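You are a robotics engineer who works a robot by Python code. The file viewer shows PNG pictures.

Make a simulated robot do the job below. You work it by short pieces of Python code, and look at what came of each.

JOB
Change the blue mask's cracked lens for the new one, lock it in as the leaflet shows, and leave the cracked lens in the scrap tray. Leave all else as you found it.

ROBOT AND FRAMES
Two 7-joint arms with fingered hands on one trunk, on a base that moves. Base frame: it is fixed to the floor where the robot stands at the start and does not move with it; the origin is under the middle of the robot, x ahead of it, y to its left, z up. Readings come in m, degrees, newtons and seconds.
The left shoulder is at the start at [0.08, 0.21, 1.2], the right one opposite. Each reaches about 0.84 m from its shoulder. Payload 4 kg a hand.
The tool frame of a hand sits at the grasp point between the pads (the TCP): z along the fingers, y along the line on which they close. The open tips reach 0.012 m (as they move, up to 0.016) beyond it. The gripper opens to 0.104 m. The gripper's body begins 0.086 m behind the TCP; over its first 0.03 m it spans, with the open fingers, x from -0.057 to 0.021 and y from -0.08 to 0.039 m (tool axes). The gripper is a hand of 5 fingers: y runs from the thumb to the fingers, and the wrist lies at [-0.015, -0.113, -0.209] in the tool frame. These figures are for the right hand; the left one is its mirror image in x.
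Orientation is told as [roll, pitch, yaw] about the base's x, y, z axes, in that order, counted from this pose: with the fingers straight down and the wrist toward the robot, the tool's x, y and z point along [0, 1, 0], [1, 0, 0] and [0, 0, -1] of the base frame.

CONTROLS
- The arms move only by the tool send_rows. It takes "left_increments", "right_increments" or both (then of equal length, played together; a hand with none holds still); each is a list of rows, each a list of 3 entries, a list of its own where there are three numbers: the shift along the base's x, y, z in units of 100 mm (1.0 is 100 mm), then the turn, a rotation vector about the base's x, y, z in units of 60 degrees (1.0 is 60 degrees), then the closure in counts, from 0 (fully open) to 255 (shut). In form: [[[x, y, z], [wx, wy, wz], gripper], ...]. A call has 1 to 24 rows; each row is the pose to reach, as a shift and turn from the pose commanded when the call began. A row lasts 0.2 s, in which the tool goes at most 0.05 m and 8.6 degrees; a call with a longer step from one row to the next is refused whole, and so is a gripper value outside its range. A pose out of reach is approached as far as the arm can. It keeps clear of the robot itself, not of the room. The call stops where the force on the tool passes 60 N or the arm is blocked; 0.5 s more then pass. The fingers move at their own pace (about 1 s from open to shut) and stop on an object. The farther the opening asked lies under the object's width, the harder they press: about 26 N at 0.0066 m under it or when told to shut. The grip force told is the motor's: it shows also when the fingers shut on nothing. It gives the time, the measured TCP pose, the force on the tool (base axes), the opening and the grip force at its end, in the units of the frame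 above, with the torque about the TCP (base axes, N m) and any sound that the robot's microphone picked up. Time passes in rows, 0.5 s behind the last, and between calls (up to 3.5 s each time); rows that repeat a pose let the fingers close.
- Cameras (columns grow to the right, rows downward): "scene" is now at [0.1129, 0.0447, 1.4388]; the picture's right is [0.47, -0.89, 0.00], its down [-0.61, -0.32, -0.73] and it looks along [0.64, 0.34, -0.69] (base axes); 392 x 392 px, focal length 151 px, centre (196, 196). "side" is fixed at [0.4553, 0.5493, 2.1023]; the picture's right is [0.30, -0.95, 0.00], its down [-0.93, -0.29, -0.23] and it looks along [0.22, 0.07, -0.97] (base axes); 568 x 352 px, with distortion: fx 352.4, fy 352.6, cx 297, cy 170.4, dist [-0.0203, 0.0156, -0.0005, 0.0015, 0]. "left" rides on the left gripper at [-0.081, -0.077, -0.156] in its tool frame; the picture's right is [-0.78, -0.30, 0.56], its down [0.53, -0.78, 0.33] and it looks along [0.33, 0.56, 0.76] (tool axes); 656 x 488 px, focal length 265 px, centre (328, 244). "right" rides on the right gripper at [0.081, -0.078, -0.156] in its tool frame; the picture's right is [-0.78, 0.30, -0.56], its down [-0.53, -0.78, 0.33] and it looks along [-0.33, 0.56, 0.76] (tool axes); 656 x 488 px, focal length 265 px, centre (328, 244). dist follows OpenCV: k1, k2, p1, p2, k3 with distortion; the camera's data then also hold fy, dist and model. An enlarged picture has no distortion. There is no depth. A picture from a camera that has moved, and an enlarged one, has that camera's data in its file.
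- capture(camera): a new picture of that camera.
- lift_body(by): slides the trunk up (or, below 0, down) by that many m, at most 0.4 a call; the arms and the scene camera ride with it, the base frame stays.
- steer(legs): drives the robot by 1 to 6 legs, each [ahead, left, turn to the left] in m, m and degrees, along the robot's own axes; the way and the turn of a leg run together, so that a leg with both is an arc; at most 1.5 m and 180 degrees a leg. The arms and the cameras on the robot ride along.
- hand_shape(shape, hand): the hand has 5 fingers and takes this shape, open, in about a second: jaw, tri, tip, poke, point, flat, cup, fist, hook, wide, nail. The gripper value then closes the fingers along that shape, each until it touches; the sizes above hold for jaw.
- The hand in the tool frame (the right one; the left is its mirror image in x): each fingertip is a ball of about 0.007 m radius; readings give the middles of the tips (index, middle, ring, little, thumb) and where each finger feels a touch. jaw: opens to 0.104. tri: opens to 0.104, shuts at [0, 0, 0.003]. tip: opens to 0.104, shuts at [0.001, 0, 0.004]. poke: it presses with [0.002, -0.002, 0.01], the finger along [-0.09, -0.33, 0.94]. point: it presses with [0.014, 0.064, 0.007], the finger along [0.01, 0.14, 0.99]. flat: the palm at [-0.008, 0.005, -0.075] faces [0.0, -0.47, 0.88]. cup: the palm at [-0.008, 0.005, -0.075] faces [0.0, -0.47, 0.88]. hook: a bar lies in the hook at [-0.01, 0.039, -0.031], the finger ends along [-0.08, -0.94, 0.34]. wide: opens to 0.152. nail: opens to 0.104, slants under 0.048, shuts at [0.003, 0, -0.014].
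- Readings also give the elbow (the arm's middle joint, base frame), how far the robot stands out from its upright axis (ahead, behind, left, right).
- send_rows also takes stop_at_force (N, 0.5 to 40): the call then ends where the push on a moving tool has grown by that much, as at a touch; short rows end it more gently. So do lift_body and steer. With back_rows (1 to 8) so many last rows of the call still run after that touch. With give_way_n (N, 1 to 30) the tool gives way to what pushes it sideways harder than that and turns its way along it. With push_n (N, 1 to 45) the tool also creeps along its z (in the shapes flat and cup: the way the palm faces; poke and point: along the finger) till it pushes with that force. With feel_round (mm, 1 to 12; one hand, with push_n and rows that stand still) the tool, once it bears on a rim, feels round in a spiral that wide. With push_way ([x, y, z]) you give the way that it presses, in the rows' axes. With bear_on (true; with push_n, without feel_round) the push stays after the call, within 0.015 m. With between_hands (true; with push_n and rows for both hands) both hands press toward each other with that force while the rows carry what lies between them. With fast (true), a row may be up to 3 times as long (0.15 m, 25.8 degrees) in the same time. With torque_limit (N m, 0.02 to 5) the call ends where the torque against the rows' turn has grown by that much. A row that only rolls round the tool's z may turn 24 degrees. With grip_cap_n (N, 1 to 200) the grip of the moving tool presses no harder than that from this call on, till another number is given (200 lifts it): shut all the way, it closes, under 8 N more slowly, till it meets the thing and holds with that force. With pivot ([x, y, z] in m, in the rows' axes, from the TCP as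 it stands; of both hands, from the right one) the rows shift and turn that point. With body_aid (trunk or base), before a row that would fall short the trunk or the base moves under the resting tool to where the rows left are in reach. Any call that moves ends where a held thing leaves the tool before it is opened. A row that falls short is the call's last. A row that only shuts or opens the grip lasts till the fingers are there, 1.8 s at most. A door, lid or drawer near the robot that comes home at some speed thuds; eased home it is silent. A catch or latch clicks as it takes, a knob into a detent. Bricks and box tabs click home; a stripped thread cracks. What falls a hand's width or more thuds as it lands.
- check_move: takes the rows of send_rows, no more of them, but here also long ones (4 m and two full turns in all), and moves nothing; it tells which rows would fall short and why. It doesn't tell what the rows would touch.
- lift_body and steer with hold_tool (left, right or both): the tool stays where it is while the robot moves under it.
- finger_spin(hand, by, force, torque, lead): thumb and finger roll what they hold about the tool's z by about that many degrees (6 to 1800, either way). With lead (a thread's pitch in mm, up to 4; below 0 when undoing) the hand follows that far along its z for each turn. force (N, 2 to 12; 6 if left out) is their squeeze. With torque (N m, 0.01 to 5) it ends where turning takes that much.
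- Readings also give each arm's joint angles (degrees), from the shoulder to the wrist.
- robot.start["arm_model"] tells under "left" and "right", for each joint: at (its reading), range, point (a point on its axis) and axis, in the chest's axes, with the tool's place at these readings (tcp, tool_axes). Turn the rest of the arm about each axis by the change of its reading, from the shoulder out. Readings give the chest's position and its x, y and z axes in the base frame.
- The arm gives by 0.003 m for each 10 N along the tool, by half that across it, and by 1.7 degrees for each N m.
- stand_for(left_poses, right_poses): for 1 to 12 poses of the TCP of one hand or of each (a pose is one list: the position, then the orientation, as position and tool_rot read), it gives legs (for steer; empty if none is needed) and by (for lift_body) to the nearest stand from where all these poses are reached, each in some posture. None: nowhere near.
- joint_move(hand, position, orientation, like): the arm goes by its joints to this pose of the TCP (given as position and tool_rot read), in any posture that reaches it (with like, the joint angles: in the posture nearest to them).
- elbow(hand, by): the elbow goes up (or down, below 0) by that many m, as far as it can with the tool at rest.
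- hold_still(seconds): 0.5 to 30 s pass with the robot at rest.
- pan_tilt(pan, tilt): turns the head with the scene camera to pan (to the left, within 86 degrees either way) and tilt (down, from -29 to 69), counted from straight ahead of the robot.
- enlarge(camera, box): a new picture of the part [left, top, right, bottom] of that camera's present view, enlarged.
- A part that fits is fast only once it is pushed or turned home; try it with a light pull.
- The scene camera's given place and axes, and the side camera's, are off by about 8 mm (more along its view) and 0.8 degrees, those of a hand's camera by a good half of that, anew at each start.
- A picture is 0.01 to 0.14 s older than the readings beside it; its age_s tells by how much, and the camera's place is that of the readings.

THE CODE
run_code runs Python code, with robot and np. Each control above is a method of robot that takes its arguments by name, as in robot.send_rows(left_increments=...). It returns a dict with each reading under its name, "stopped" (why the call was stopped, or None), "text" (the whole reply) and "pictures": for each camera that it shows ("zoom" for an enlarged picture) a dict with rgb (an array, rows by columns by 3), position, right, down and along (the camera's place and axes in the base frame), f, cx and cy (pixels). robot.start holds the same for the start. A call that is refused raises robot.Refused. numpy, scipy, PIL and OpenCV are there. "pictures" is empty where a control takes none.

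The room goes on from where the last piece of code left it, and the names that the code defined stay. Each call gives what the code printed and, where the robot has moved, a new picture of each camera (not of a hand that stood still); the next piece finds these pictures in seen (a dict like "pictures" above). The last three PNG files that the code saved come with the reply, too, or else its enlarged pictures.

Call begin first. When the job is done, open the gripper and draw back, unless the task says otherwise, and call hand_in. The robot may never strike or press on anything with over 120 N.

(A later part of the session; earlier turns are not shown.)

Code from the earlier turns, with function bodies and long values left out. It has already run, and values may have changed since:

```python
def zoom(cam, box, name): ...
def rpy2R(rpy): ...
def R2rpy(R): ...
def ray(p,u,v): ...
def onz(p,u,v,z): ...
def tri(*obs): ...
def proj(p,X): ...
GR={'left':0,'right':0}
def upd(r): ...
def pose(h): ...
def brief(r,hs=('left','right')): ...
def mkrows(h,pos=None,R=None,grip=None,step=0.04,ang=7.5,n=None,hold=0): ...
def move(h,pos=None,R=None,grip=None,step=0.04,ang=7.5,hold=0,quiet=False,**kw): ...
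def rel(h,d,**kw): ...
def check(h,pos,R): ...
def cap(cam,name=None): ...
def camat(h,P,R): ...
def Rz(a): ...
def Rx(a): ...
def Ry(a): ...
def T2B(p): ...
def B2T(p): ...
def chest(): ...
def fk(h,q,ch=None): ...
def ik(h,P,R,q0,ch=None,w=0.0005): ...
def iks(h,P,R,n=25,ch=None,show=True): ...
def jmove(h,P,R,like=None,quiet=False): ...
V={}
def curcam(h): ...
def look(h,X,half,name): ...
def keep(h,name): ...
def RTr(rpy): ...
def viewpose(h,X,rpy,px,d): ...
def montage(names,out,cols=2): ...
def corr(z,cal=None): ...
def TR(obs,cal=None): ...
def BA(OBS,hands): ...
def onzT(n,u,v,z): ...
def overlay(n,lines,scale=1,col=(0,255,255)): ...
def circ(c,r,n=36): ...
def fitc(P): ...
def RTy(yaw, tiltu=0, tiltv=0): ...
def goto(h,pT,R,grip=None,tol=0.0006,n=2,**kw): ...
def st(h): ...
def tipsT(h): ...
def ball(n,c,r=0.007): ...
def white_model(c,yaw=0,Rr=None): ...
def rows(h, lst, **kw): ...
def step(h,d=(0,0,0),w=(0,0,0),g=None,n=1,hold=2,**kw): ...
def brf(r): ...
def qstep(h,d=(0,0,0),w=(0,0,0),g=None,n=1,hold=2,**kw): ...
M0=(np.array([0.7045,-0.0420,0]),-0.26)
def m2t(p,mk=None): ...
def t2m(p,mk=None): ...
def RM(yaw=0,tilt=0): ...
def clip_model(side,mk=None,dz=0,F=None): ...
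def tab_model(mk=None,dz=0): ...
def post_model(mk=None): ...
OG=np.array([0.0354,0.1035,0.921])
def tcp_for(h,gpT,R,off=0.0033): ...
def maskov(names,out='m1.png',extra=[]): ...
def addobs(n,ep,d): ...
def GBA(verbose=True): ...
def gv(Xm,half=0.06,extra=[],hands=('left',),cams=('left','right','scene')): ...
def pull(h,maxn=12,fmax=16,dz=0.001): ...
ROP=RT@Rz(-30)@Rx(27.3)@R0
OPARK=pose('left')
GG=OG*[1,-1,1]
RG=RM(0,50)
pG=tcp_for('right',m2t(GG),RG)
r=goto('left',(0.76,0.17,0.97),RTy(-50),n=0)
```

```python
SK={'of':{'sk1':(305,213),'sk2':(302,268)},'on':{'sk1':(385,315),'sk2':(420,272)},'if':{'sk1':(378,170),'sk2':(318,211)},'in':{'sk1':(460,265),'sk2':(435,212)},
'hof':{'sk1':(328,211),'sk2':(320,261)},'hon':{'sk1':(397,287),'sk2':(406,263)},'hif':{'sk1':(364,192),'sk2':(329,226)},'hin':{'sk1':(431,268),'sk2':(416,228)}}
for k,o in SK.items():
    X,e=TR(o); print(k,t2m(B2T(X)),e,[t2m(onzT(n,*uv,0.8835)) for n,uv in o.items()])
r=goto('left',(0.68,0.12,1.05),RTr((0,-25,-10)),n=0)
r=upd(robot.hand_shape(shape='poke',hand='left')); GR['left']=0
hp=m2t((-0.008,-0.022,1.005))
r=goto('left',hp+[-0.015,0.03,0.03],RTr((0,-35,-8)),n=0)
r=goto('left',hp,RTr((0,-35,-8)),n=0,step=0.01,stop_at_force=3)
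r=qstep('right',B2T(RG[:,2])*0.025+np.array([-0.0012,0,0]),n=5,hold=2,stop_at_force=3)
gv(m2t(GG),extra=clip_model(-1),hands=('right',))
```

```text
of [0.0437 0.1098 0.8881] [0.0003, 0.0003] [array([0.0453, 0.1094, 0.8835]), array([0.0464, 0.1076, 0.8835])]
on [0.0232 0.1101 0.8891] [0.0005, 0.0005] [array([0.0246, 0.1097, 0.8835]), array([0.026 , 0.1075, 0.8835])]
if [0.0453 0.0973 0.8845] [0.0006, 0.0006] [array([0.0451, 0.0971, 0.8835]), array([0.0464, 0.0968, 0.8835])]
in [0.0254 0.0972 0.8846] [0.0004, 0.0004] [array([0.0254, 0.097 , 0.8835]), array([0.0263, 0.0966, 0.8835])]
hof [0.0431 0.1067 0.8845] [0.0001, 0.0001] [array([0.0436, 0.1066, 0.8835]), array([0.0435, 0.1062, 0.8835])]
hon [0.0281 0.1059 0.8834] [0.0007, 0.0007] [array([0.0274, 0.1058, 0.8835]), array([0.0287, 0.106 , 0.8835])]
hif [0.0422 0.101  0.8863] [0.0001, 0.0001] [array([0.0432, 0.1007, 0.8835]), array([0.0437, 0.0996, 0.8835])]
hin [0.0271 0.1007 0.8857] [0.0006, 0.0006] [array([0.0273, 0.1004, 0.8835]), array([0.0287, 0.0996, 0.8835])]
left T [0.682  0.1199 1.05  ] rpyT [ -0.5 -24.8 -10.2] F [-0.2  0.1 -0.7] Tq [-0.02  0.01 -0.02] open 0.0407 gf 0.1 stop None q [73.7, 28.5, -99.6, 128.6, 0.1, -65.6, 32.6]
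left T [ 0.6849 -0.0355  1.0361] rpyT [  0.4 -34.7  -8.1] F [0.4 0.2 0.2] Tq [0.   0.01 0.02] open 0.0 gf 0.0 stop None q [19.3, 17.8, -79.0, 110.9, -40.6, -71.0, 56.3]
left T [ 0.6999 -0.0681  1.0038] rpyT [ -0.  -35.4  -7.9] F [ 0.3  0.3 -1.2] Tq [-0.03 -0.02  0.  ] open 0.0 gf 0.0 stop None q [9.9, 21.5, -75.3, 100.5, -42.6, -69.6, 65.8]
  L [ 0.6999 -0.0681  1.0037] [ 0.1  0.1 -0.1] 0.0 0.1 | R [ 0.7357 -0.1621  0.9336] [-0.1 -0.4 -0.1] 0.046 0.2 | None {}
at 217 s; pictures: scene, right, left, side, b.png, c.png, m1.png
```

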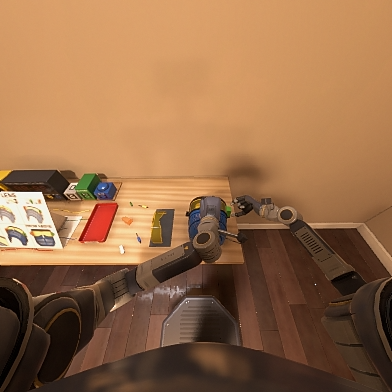

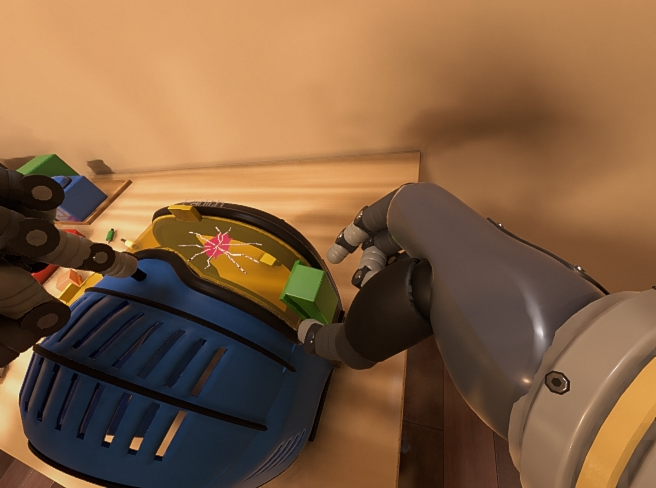

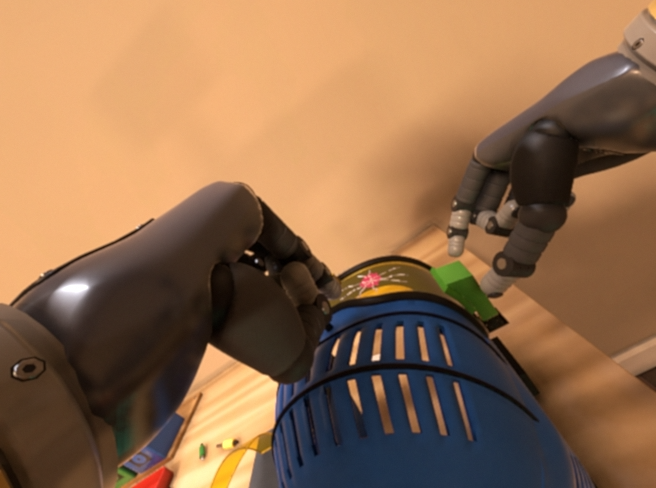

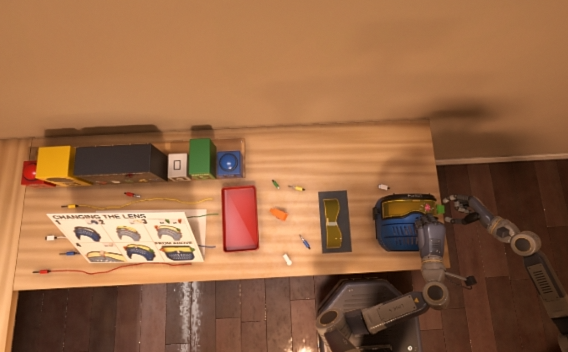

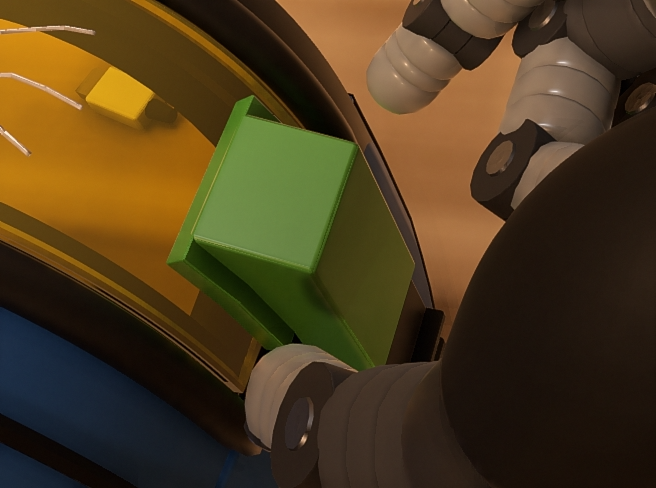

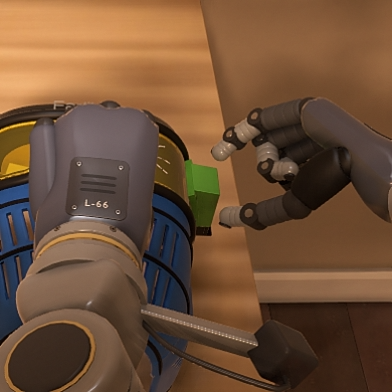

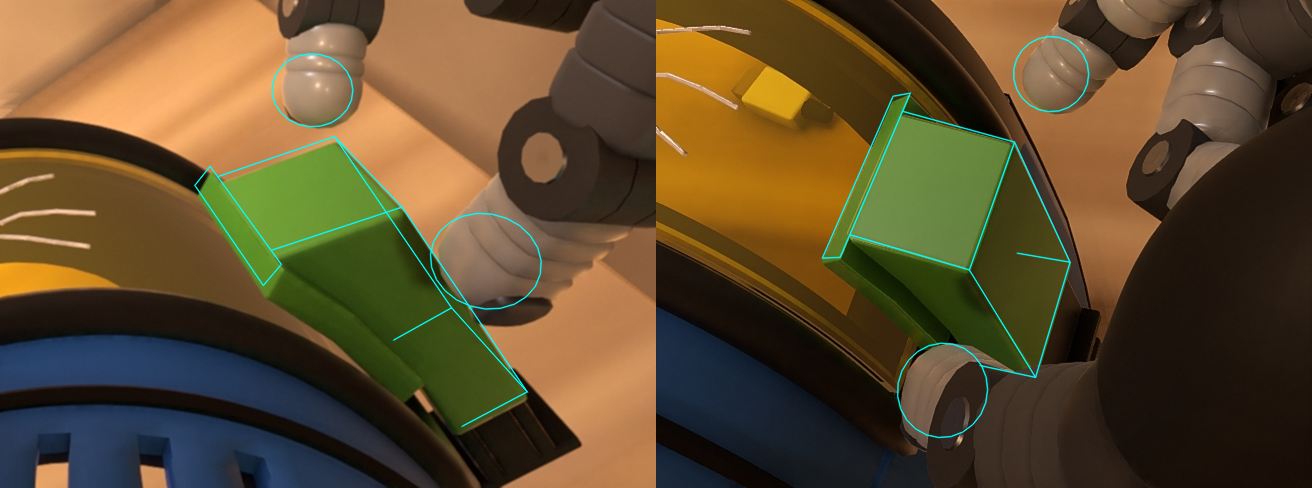

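```python
r=qstep('right',(0.002,0.0098,-0.0105),n=5,hold=2,stop_at_force=3)
r=qstep('left',(0,0,-0.035),n=14,hold=0,stop_at_force=2.2)
print(r.get('left_touch'),t2m(tipsT('right')[0]),t2m(tipsT('right')[4]))
r=qstep('right',g=255,grip_cap_n=5,hold=3); print(r.get('right_touch'))
gv(m2t(GG),extra=clip_model(-1),hands=('right',))
```

```text
L [ 0.6999 -0.0681  1.0037] [ 0.3  0.  -0.1] 0.0 0.1 | R [ 0.7389 -0.1538  0.922 ] [ 0.1 -0.1 -0.1] 0.046 0.0 | None {}
  L [ 0.6989 -0.0678  0.9806] [-0.1 -0.3 -0.2] 0.0 0.1 | R [ 0.7389 -0.1538  0.9219] [0.5 0.4 0. ] 0.046 0.1 | stopped in row 11 (left hand): the force on the tool changed by as much as was asked; the commanded pose now lies on the row's line, as far along as the tool got {}
[[-0.001, -0.0033, 0.0072], None, None, None, None] [ 0.0659 -0.1046  0.9197] [ 0.0046 -0.1047  0.9199]
  L [ 0.6991 -0.0677  0.9803] [ 0.6 -0.2  1.9] 0.0 0.0 | R [ 0.7393 -0.1538  0.9219] [0.7 0.  0.2] 0.0219 5.2 | None {}
[[0.0005, 0.0121, 0.0049], None, None, None, [0.0004, -0.0138, 0.0029]]
at 224 s; pictures: scene, right, left, side, b.png, c.png, m1.png
```

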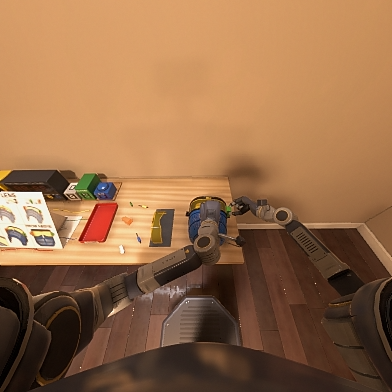

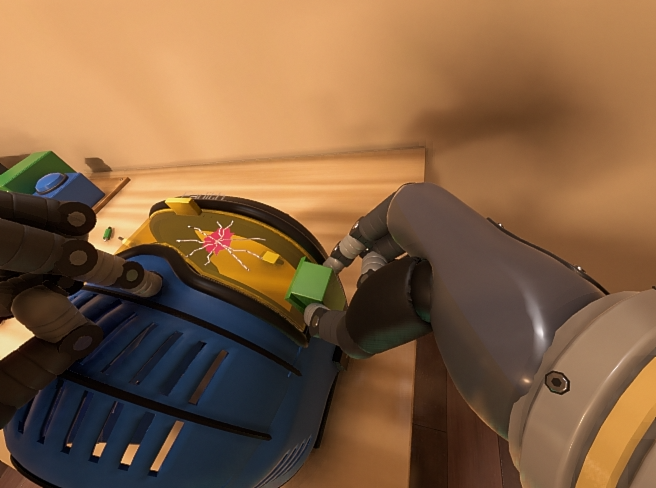

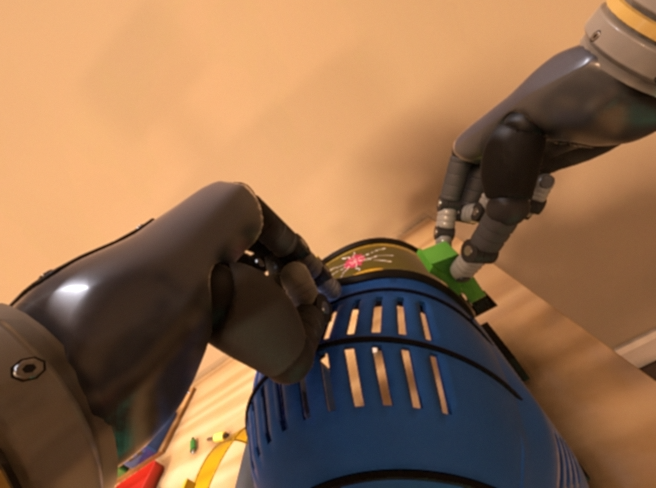

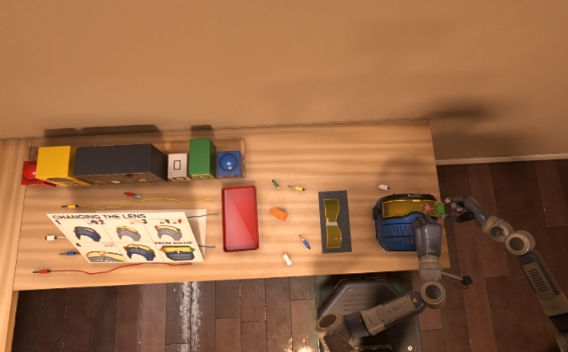

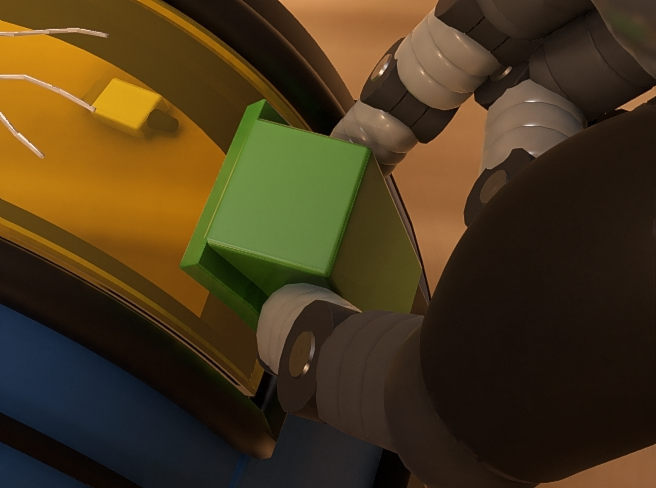

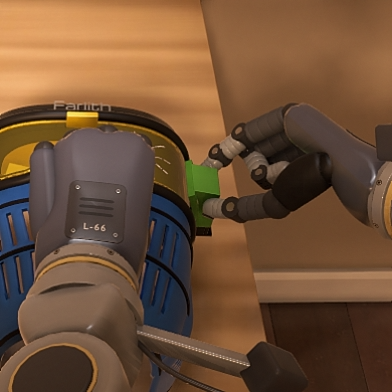

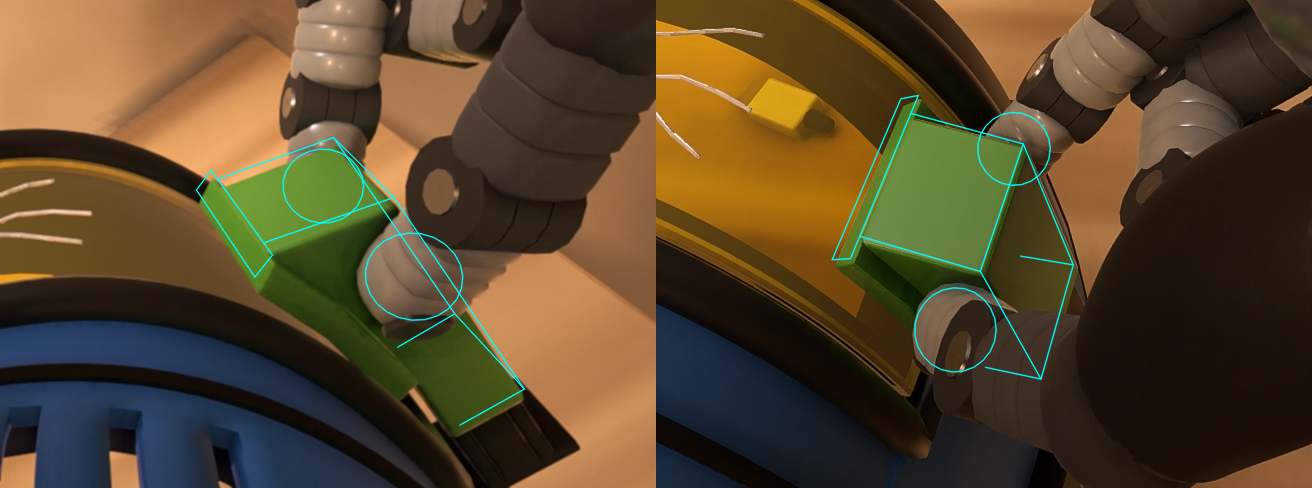

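```python
r=qstep('right',g=255,grip_cap_n=22,hold=3); print(r.get('right_touch'))
r=qstep('left',hold=7,push_n=15,push_way=[0,0,-1],bear_on=True)
r=qstep('right',hold=2)
look('left',T2B(m2t((0.035,-0.104,0.905))),0.055,'gg_l'); look('right',T2B(m2t((0.035,-0.104,0.915))),0.055,'gg_r'); GGP=pose('right')
r=pull('right')
look('left',T2B(m2t((0.035,-0.104,0.905))),0.055,'a'); look('right',T2B(m2t((0.035,-0.104,0.915))),0.055,'b')
montage(['gg_l','gg_r','a','b'],'m1.png')
```

```text
L [ 0.6989 -0.0678  0.9807] [ 0.4 -0.2  1.8] 0.0 0.0 | R [ 0.739  -0.1538  0.9219] [ 1.4 -0.1  0.1] 0.0191 22.0 | None {}
[[-0.0003, 0.0123, 0.0036], None, None, None, [0.0001, -0.0138, 0.0029]]
  L [ 0.6993 -0.0689  0.9776] [-1.2 -0.  12.3] 0.0 0.1 | R [ 0.7386 -0.1538  0.922 ] [ 2.  -0.6  0. ] 0.0188 22.3 | None {}
   + left_still pressing with : 15
  L [ 0.699  -0.0677  0.9779] [ 1.2 -0.8 14.9] 0.0 0.0 | R [ 0.7386 -0.1538  0.922 ] [ 1.4 -0.4  0. ] 0.0187 21.8 | None {}
   + left_still pressing with : 15
  L [ 0.7009 -0.0659  0.9802] [ 2.3  0.7 15.4] 0.0 0.1 | R [ 0.7384 -0.1544  0.9219] [ 0.9 -1.1 -2.2] 0.0183 22.1 | None {}
   + left_still pressing with : 15
  L [ 0.6986 -0.0705  0.9796] [ 3.3 -2.9 15.6] 0.0 0.2 | R [ 0.7382 -0.1546  0.922 ] [ 0.3  0.4 -3.5] 0.0187 22.2 | None {}
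   + left_still pressing with : 15
  L [ 0.7006 -0.0695  0.9805] [ 3.7 -4.4 16.7] 0.0 0.1 | R [ 0.7373 -0.1525  0.9234] [-1.4  0.8 -5.4] 0.0183 22.3 | None {}
   + left_still pressing with : 15
  L [ 0.7    -0.0708  0.9808] [ 3.2 -3.1 16.5] 0.0 0.0 | R [ 0.7396 -0.1531  0.9243] [-1.7  0.5 -7.4] 0.0178 21.6 | None {}
   + left_still pressing with : 15
  L [ 0.6994 -0.0691  0.9796] [ 0.9 -3.7 16.3] 0.0 0.1 | R [ 0.7386 -0.1522  0.9259] [-0.2  2.2 -9.9] 0.0177 21.6 | None {}
   + left_still pressing with : 15
  L [ 0.6996 -0.0702  0.98  ] [ 0.2 -2.6 15.2] 0.0 0.1 | R [ 0.7393 -0.1519  0.9264] [ -0.4   2.6 -10.5] 0.0176 22.1 | None {}
   + left_still pressing with : 15
  L [ 0.6995 -0.07    0.9799] [-1.5 -1.4 14.2] 0.0 0.0 | R [ 0.7391 -0.152   0.9254] [ -0.3   3.2 -11.7] 0.0182 22.0 | None {}
   + left_still pressing with : 15
  L [ 0.6986 -0.0692  0.9786] [-1.4 -1.1 14.1] 0.0 0.2 | R [ 0.7402 -0.153   0.9282] [0.6 0.4 0.1] 0.0156 22.3 | None {'heard': 'pop'}
   + left_still pressing with : 15
   + heard : pop
pulled 0.008
at 238 s; pictures: scene, right, left, side, a.png, b.png, m1.png
```

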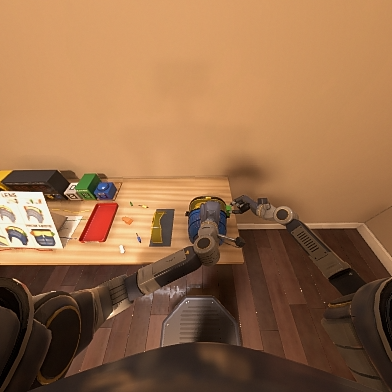

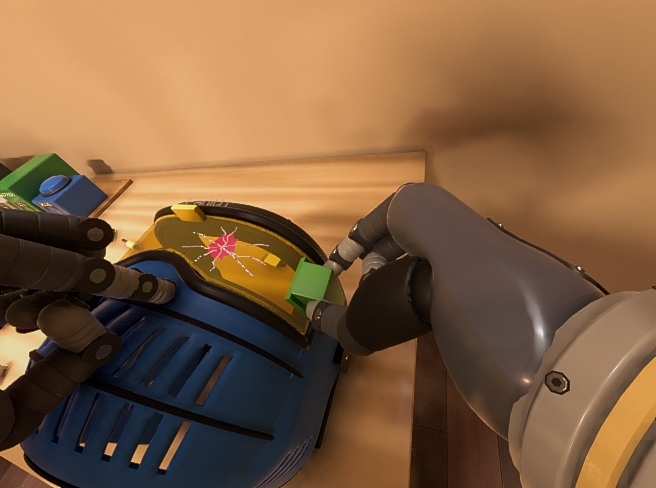

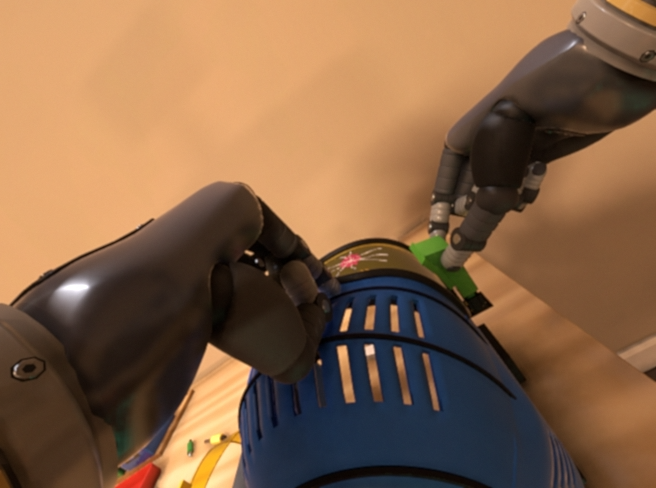

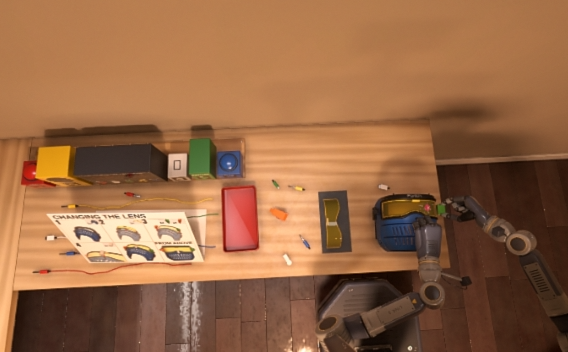

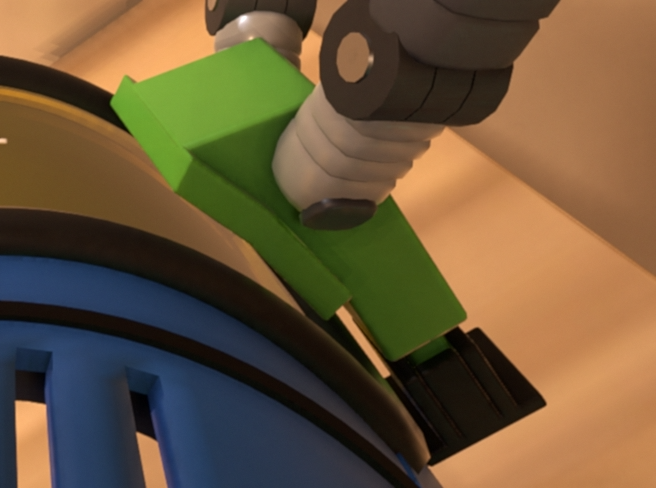

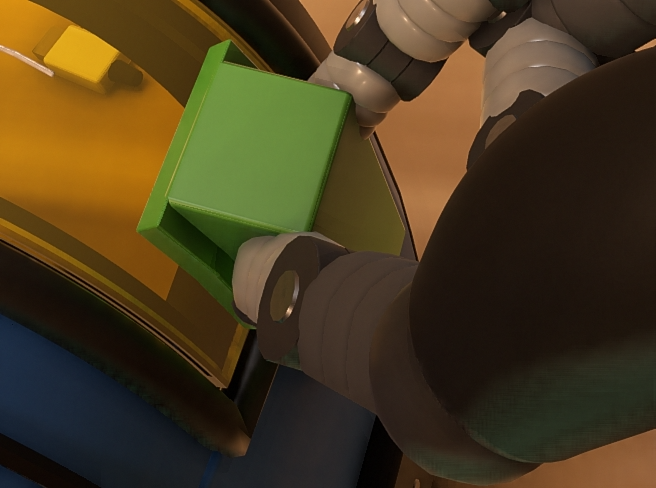

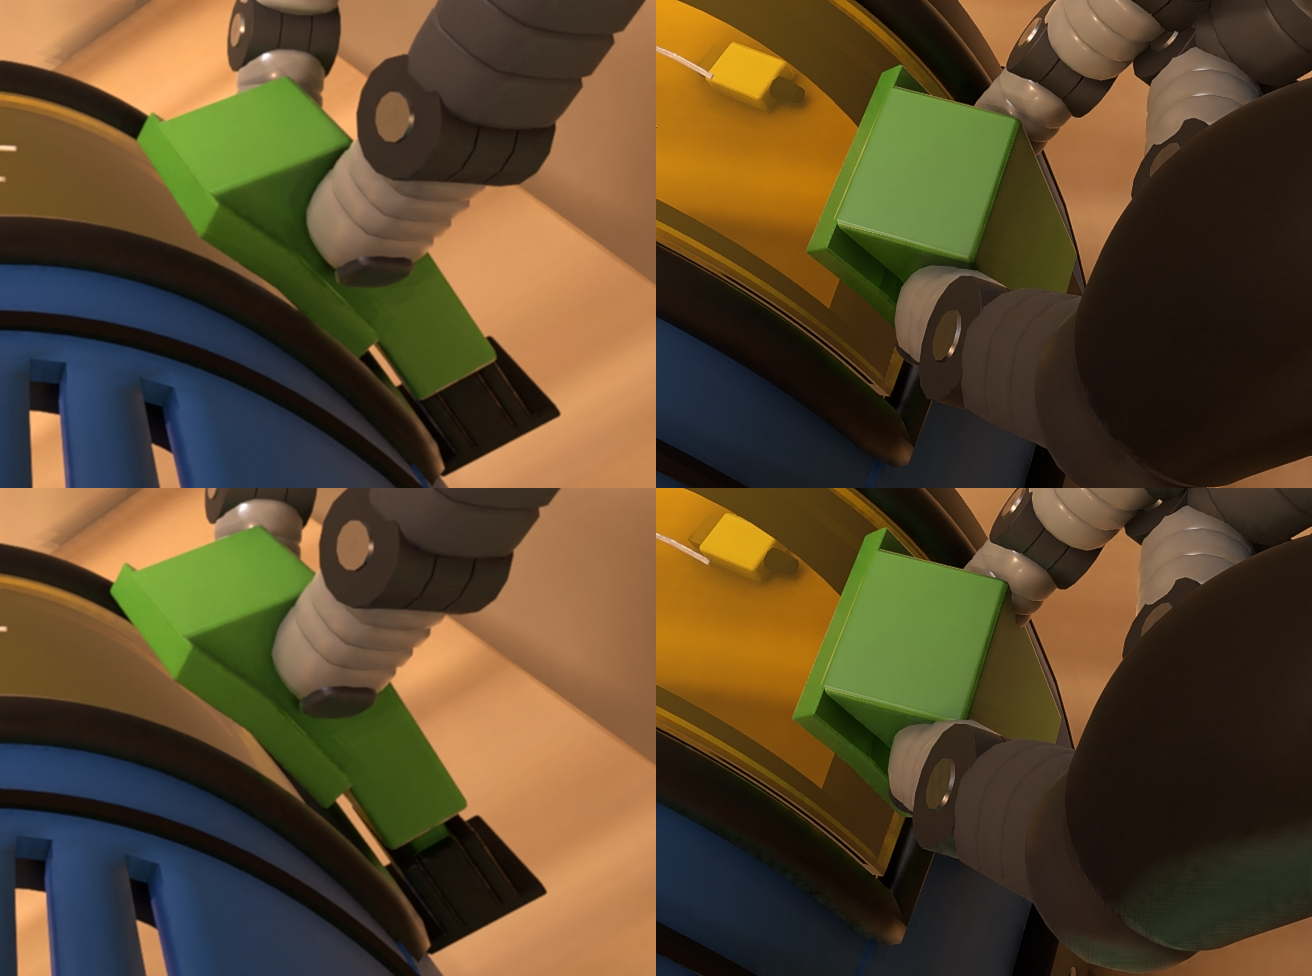

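```python
print(r['right_touch'],r['right_fingertips'])
r=qstep('right',(0,0,0.010),n=5,hold=2)
r=qstep('right',(0,0,0.012),n=4,hold=2)
print(r['right_touch'],r['right_fingertips'])
look('left',T2B(m2t((0.035,-0.104,0.905))),0.055,'gs_l'); look('right',T2B(m2t((0.035,-0.104,0.935))),0.055,'gs_r'); GSP=pose('right')
```

```text
[[-0.0007, 0.0119, 0.0037], None, None, None, [0.0002, -0.0137, 0.002]] [[-0.0004, 0.0135, 0.0042], [-0.0082, -0.0023, -0.0587], [-0.0261, -0.0039, -0.0661], [-0.0375, -0.0041, -0.0714], [-0.0002, -0.0154, 0.0021]]
  L [ 0.6996 -0.069   0.9779] [ 3.1 -2.9 15.8] 0.0 0.1 | R [ 0.7393 -0.154   0.9394] [-0.2  0.2 -0. ] 0.0158 21.4 | None {}
   + left_still pressing with : 15
  L [ 0.6997 -0.0702  0.9763] [ 2.3 -3.1 15.1] 0.0 0.1 | R [ 0.7388 -0.153   0.952 ] [-0.  -0.2  0.1] 0.0158 21.7 | None {}
   + left_still pressing with : 15
[[0.0002, 0.012, 0.0036], None, None, None, [0.0012, -0.0139, 0.0023]] [[-0.0004, 0.0135, 0.0042], [-0.0082, -0.0023, -0.0587], [-0.0261, -0.0039, -0.0661], [-0.0375, -0.0041, -0.0714], [0.0, -0.0163, 0.0023]]
at 241 s; pictures: scene, right, side, gs_l.png, gs_r.png
```

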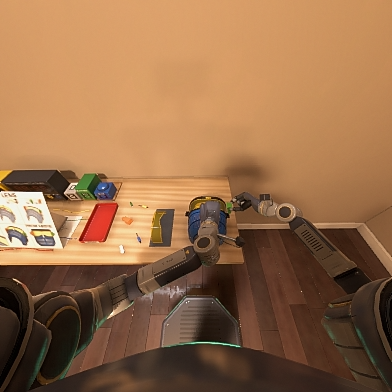

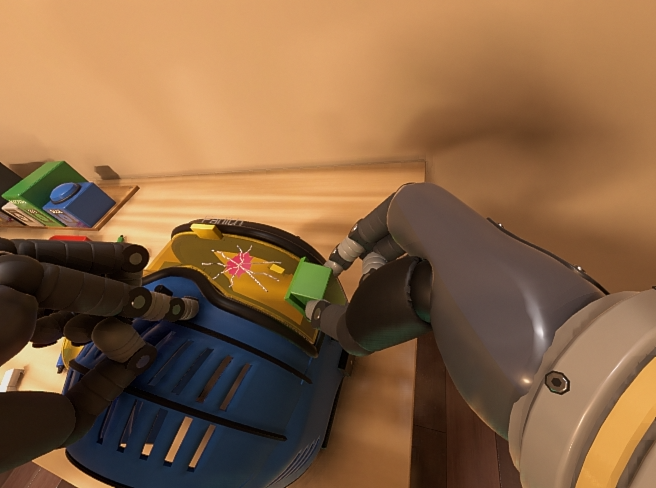

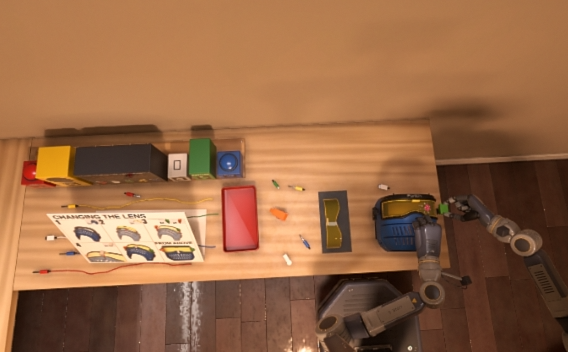

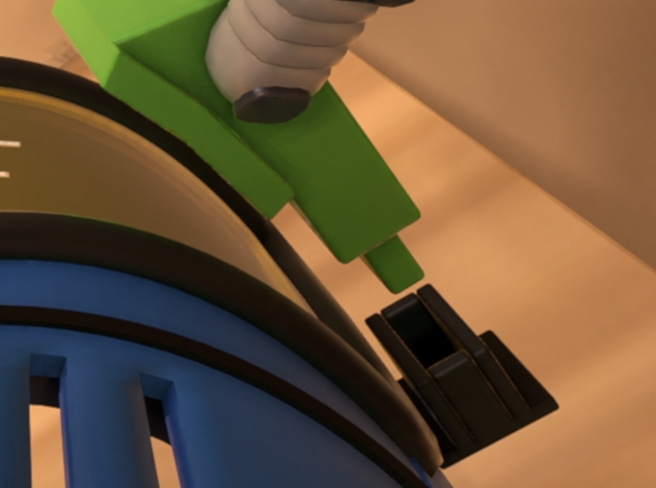

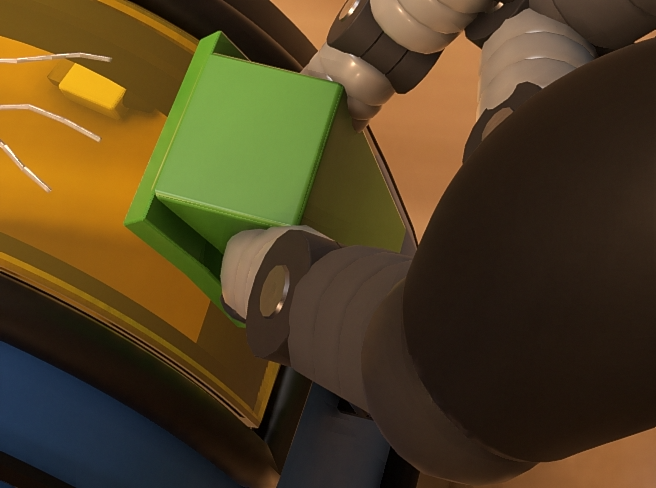

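```python
print('tab bottom',[ (t2m(B2T(x),M0) if i==0 else x) for i,x in enumerate(TR({'r1w':(412,131),'l1w':(163,227)}))],[ (t2m(B2T(x),M0) if i==0 else x) for i,x in enumerate(TR({'r1w':(524,197),'l1w':(290,151)}))])
r=qstep('left',(-0.004,0,0.015),n=3,hold=0)
r=qstep('right',(0,-0.03,0.03),n=3,hold=0)
r=goto('right',(0.74,-0.29,1.02),RM(0,30),n=0)
r=goto('right',(0.78,-0.27,0.985),RTr((0,-35,62)),n=0)
r=goto('left',m2t((0.02,0.02,1.06)),RTr((0,-15,-5)),n=0)
r=upd(robot.hand_shape(shape='tri',hand='left')); GR['left']=0
TAB=np.array([0.0568,0.0003,0.9835])
r=goto('left',m2t(TAB+[0,0,0.03]),RM(0,0),n=0,grip=195)
def gv3(Xm,half=0.05,extra=[],h='left',idx=(0,1,4),cams=('left','right')):
    ims=[]
    for c,n in zip(cams,'abc'):
        look(c,T2B(Xm),half,n); t=tipsT(h)
        ims.append(overlay(n,list(extra)+[ball(n,t[i]) for i in idx]))
    montage(ims,'m1.png')
gv3(m2t(TAB+[0,0,0.01]),extra=tab_model()+post_model())
print([t2m(t) for t in tipsT('left')])
```

```text
tab bottom [array([0.054 , 0.0114, 0.9709]), [0.0003, 0.0003]] [array([ 0.0534, -0.0126,  0.9725]), [0.0001, 0.0001]]
  L [ 0.6949 -0.0687  0.9842] [0.4 0.1 0.4] 0.0 0.0 | R [ 0.7405 -0.1538  0.9518] [ 0.3 -0.7 -0.2] 0.0158 22.1 | None {}
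  L [ 0.6952 -0.0688  0.9841] [0.8 0.5 0. ] 0.0 0.0 | R [ 0.7393 -0.1846  0.9809] [ 1.6 -0.8 -0.1] 0.0157 21.5 | None {}
right T [ 0.7419 -0.2907  1.0199] rpyT [30.  -0.1 -2.7] F [0.5 0.5 0.2] Tq [ 0.02  0.02 -0.01] open 0.0157 gf 22.4 stop None q [79.1, 66.2, -88.2, 92.5, 83.7, -49.2, 19.5]
   + right_touch : [[0.0013, 0.0116, 0.0041], None, None, None, [0.0015, -0.014, 0.0016]]
right T [ 0.7795 -0.2677  0.9853] rpyT [  0.2 -35.2  61.6] F [ 0.4 -0.1 -0.3] Tq [-0.02  0.01 -0.01] open 0.0157 gf 22.0 stop None q [62.0, 51.6, -67.3, 57.7, 119.1, -71.7, -88.7]
   + right_touch : [[0.0019, 0.0126, 0.004], None, None, None, [0.0007, -0.0135, 0.0018]]
left T [ 0.7296 -0.0265  1.0614] rpyT [ -0.1 -14.9  -5. ] F [-0.1  0.4  0.3] Tq [-0.01  0.   -0.03] open 0.0 gf 0.0 stop None q [3.3, 41.3, -55.2, 103.1, -4.7, -91.6, 48.9]
   + right_touch : [[0.0003, 0.0122, 0.0034], None, None, None, [0.0003, -0.0139, 0.0018]]
left T [ 0.7647 -0.0488  1.0126] rpyT [ 0.  0. -3.] F [-0.1  0.4  0.5] Tq [-0.02  0.02 -0.02] open 0.028 gf 2.0 stop None q [-4.7, 48.8, -47.4, 81.6, 8.0, -90.2, 48.0]
   + right_touch : [[0.0002, 0.0121, 0.0042], None, None, None, [0.0001, -0.0137, 0.0024]]
[array([ 0.077 , -0.009 ,  1.0089]), array([0.0767, 0.0084, 1.0083]), array([0.0486, 0.0245, 1.0683]), array([0.0472, 0.0347, 1.0739]), array([ 0.0347, -0.0018,  1.0099])]
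at 250 s; pictures: scene, right, left, side, a.png, b.png, m1.png
```

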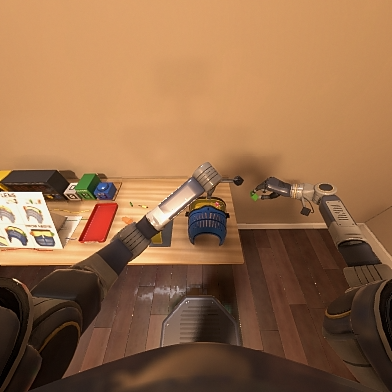

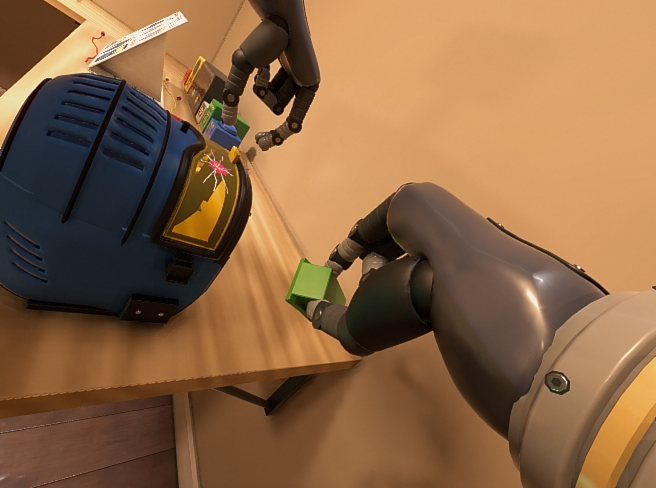

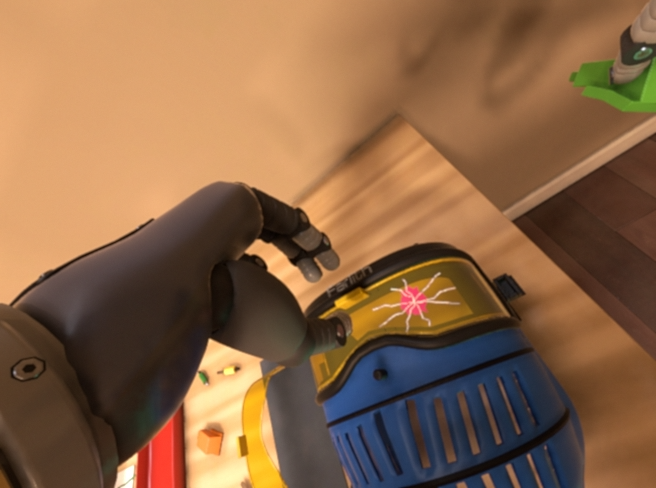

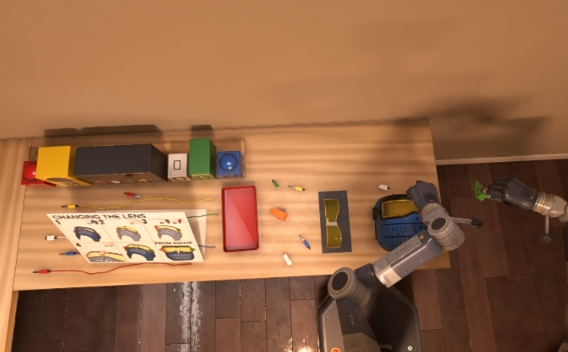

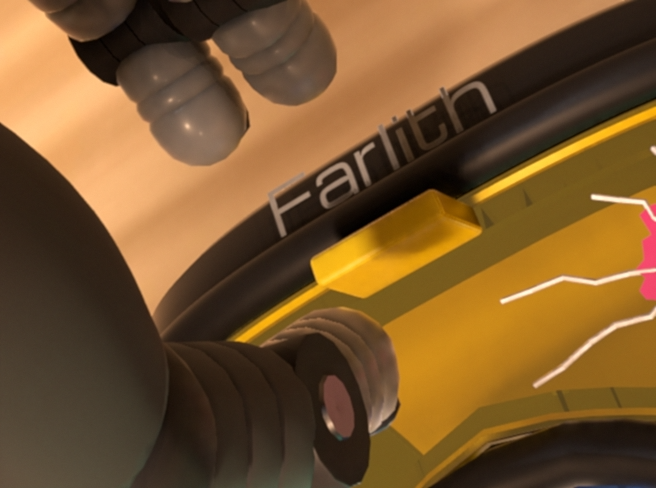

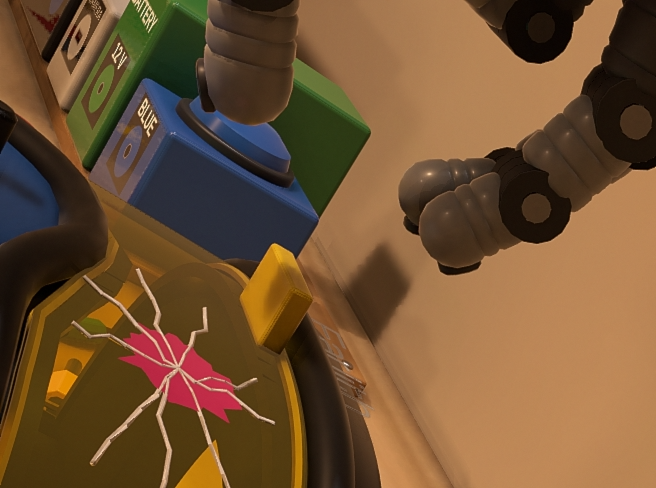

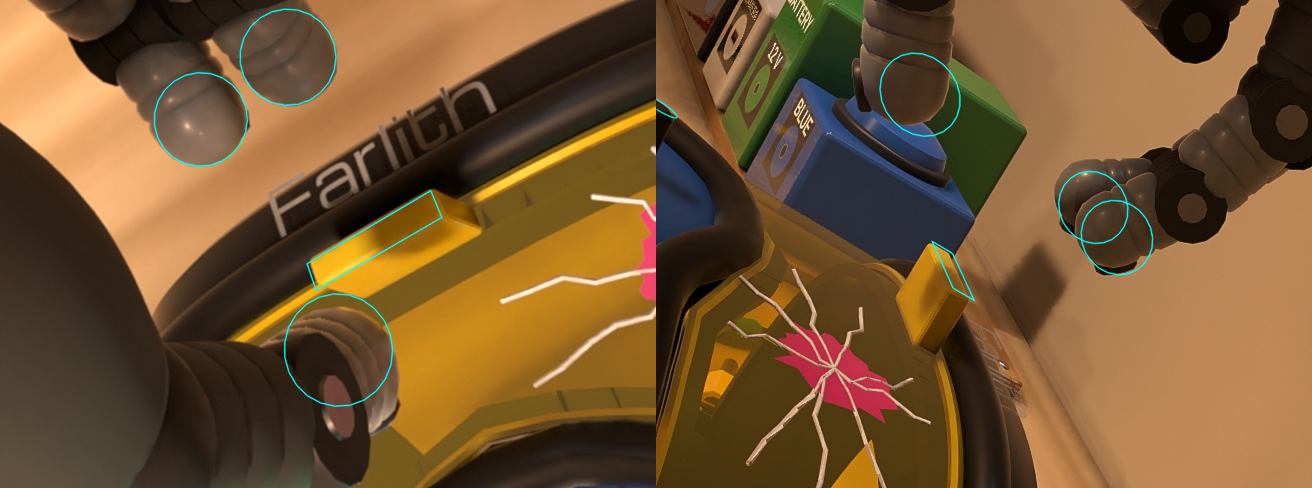

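```python
r=qstep('left',(0.0008,0.0008,-0.018),n=4,hold=1,g=205)
r=qstep('left',(0,0,-0.0115),n=8,hold=2,stop_at_force=2.5)
print(r.get('left_touch'),[t2m(t) for t in tipsT('left')])
gv3(m2t(TAB),extra=tab_model()+post_model())
```

```text
L [ 0.7662 -0.0464  0.9956] [-0.2  0.5 -0.4] 0.0201 0.1 | R [ 0.7797 -0.2678  0.9851] [ 0.6 -0.6  0. ] 0.0153 21.9 | None {}
  L [ 0.7654 -0.0465  0.9829] [-0.1  0.2 -0. ] 0.0201 0.1 | R [ 0.7797 -0.2678  0.9851] [-0.3  0.1  0.2] 0.0153 22.1 | None {}
None [array([ 0.073 , -0.0077,  0.9797]), array([0.0739, 0.011 , 0.9792]), array([0.049 , 0.0268, 1.0386]), array([0.048 , 0.0385, 1.0442]), array([0.0378, 0.001 , 0.9796])]
at 254 s; pictures: scene, left, side, a.png, b.png, m1.png
```

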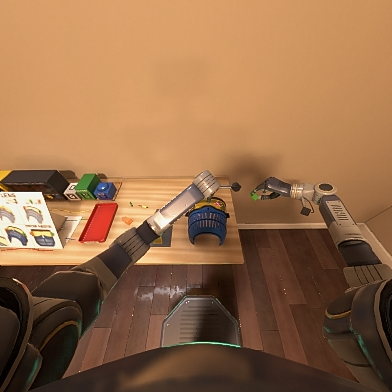

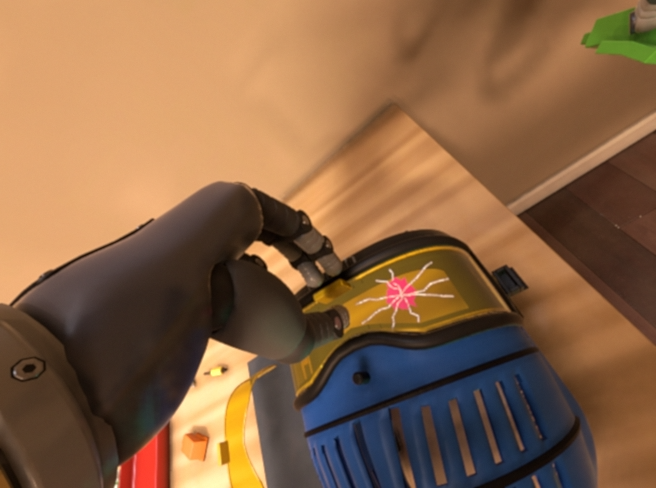

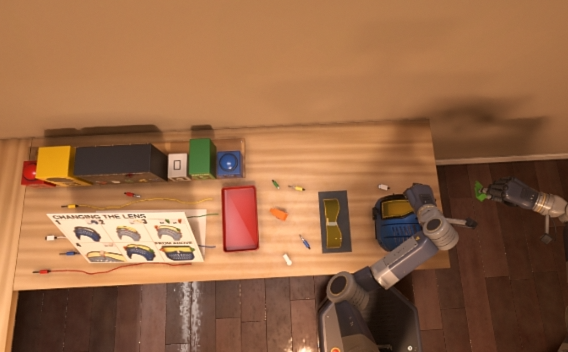

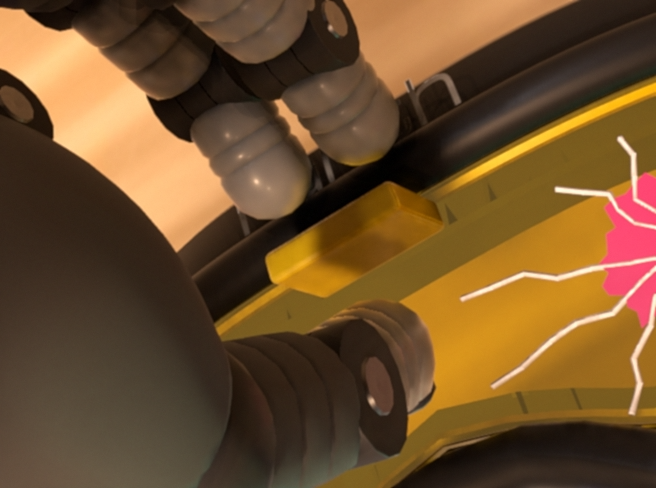

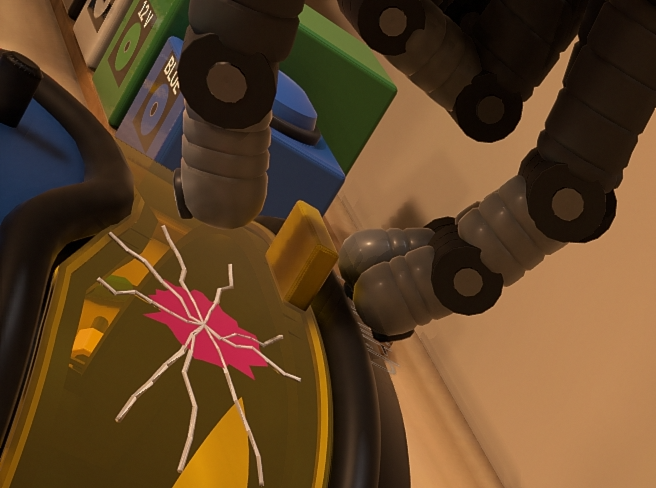

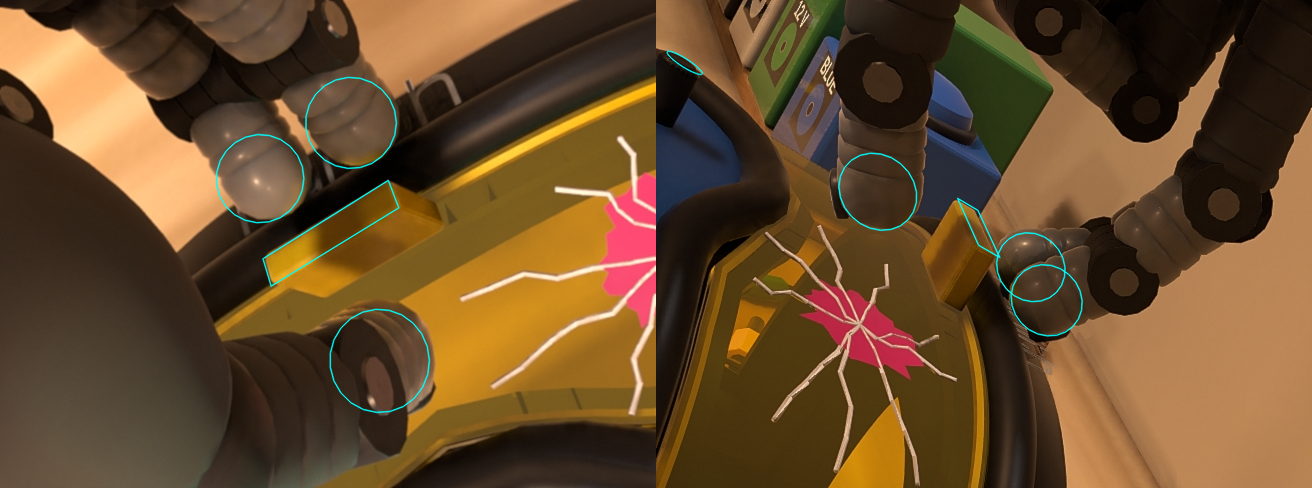

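```python
r=qstep('left',(0.0007,-0.0013,-0.001),n=2,hold=2,stop_at_force=2.5)
r=qstep('left',g=255,grip_cap_n=6,hold=3); print(r.get('left_touch'))
r=qstep('left',g=255,grip_cap_n=16,hold=3); print(r.get('left_touch'),r['left_fingertips'])
gv3(m2t(TAB),extra=tab_model()+post_model())
V['tg_l']=V['a'];V['tg_r']=V['b']; TGP=pose('left')
```

```text
L [ 0.7654 -0.0469  0.9821] [-0.2  0.6  1.6] 0.0201 0.0 | R [ 0.7797 -0.2678  0.9852] [ 0.2  0.1 -0.2] 0.0153 22.2 | None {}
  L [ 0.7657 -0.0471  0.9822] [ 2.4 -0.3  1.6] 0.01 5.4 | R [ 0.7799 -0.2679  0.985 ] [ 0.  0. -0.] 0.0153 21.7 | None {}
[[-0.0121, 0.0133, 0.0114], [0.0038, 0.0131, 0.011], None, None, [-0.0001, -0.0026, 0.0015]]
  L [ 0.7658 -0.0465  0.9824] [2.6 0.  1.7] 0.0078 15.6 | R [ 0.7799 -0.2677  0.985 ] [ 0.1 -0.1 -0.1] 0.0153 21.8 | None {}
[[-0.0136, 0.0119, 0.0122], [0.0041, 0.0136, 0.0113], None, None, [-0.0013, -0.0027, 0.002]] [[-0.0101, 0.0121, 0.0052], [0.0072, 0.0147, 0.004], [0.0243, -0.003, -0.065], [0.0362, -0.0058, -0.07], [-0.001, -0.0077, 0.0022]]
at 262 s; pictures: scene, left, side, a.png, b.png, m1.png
```

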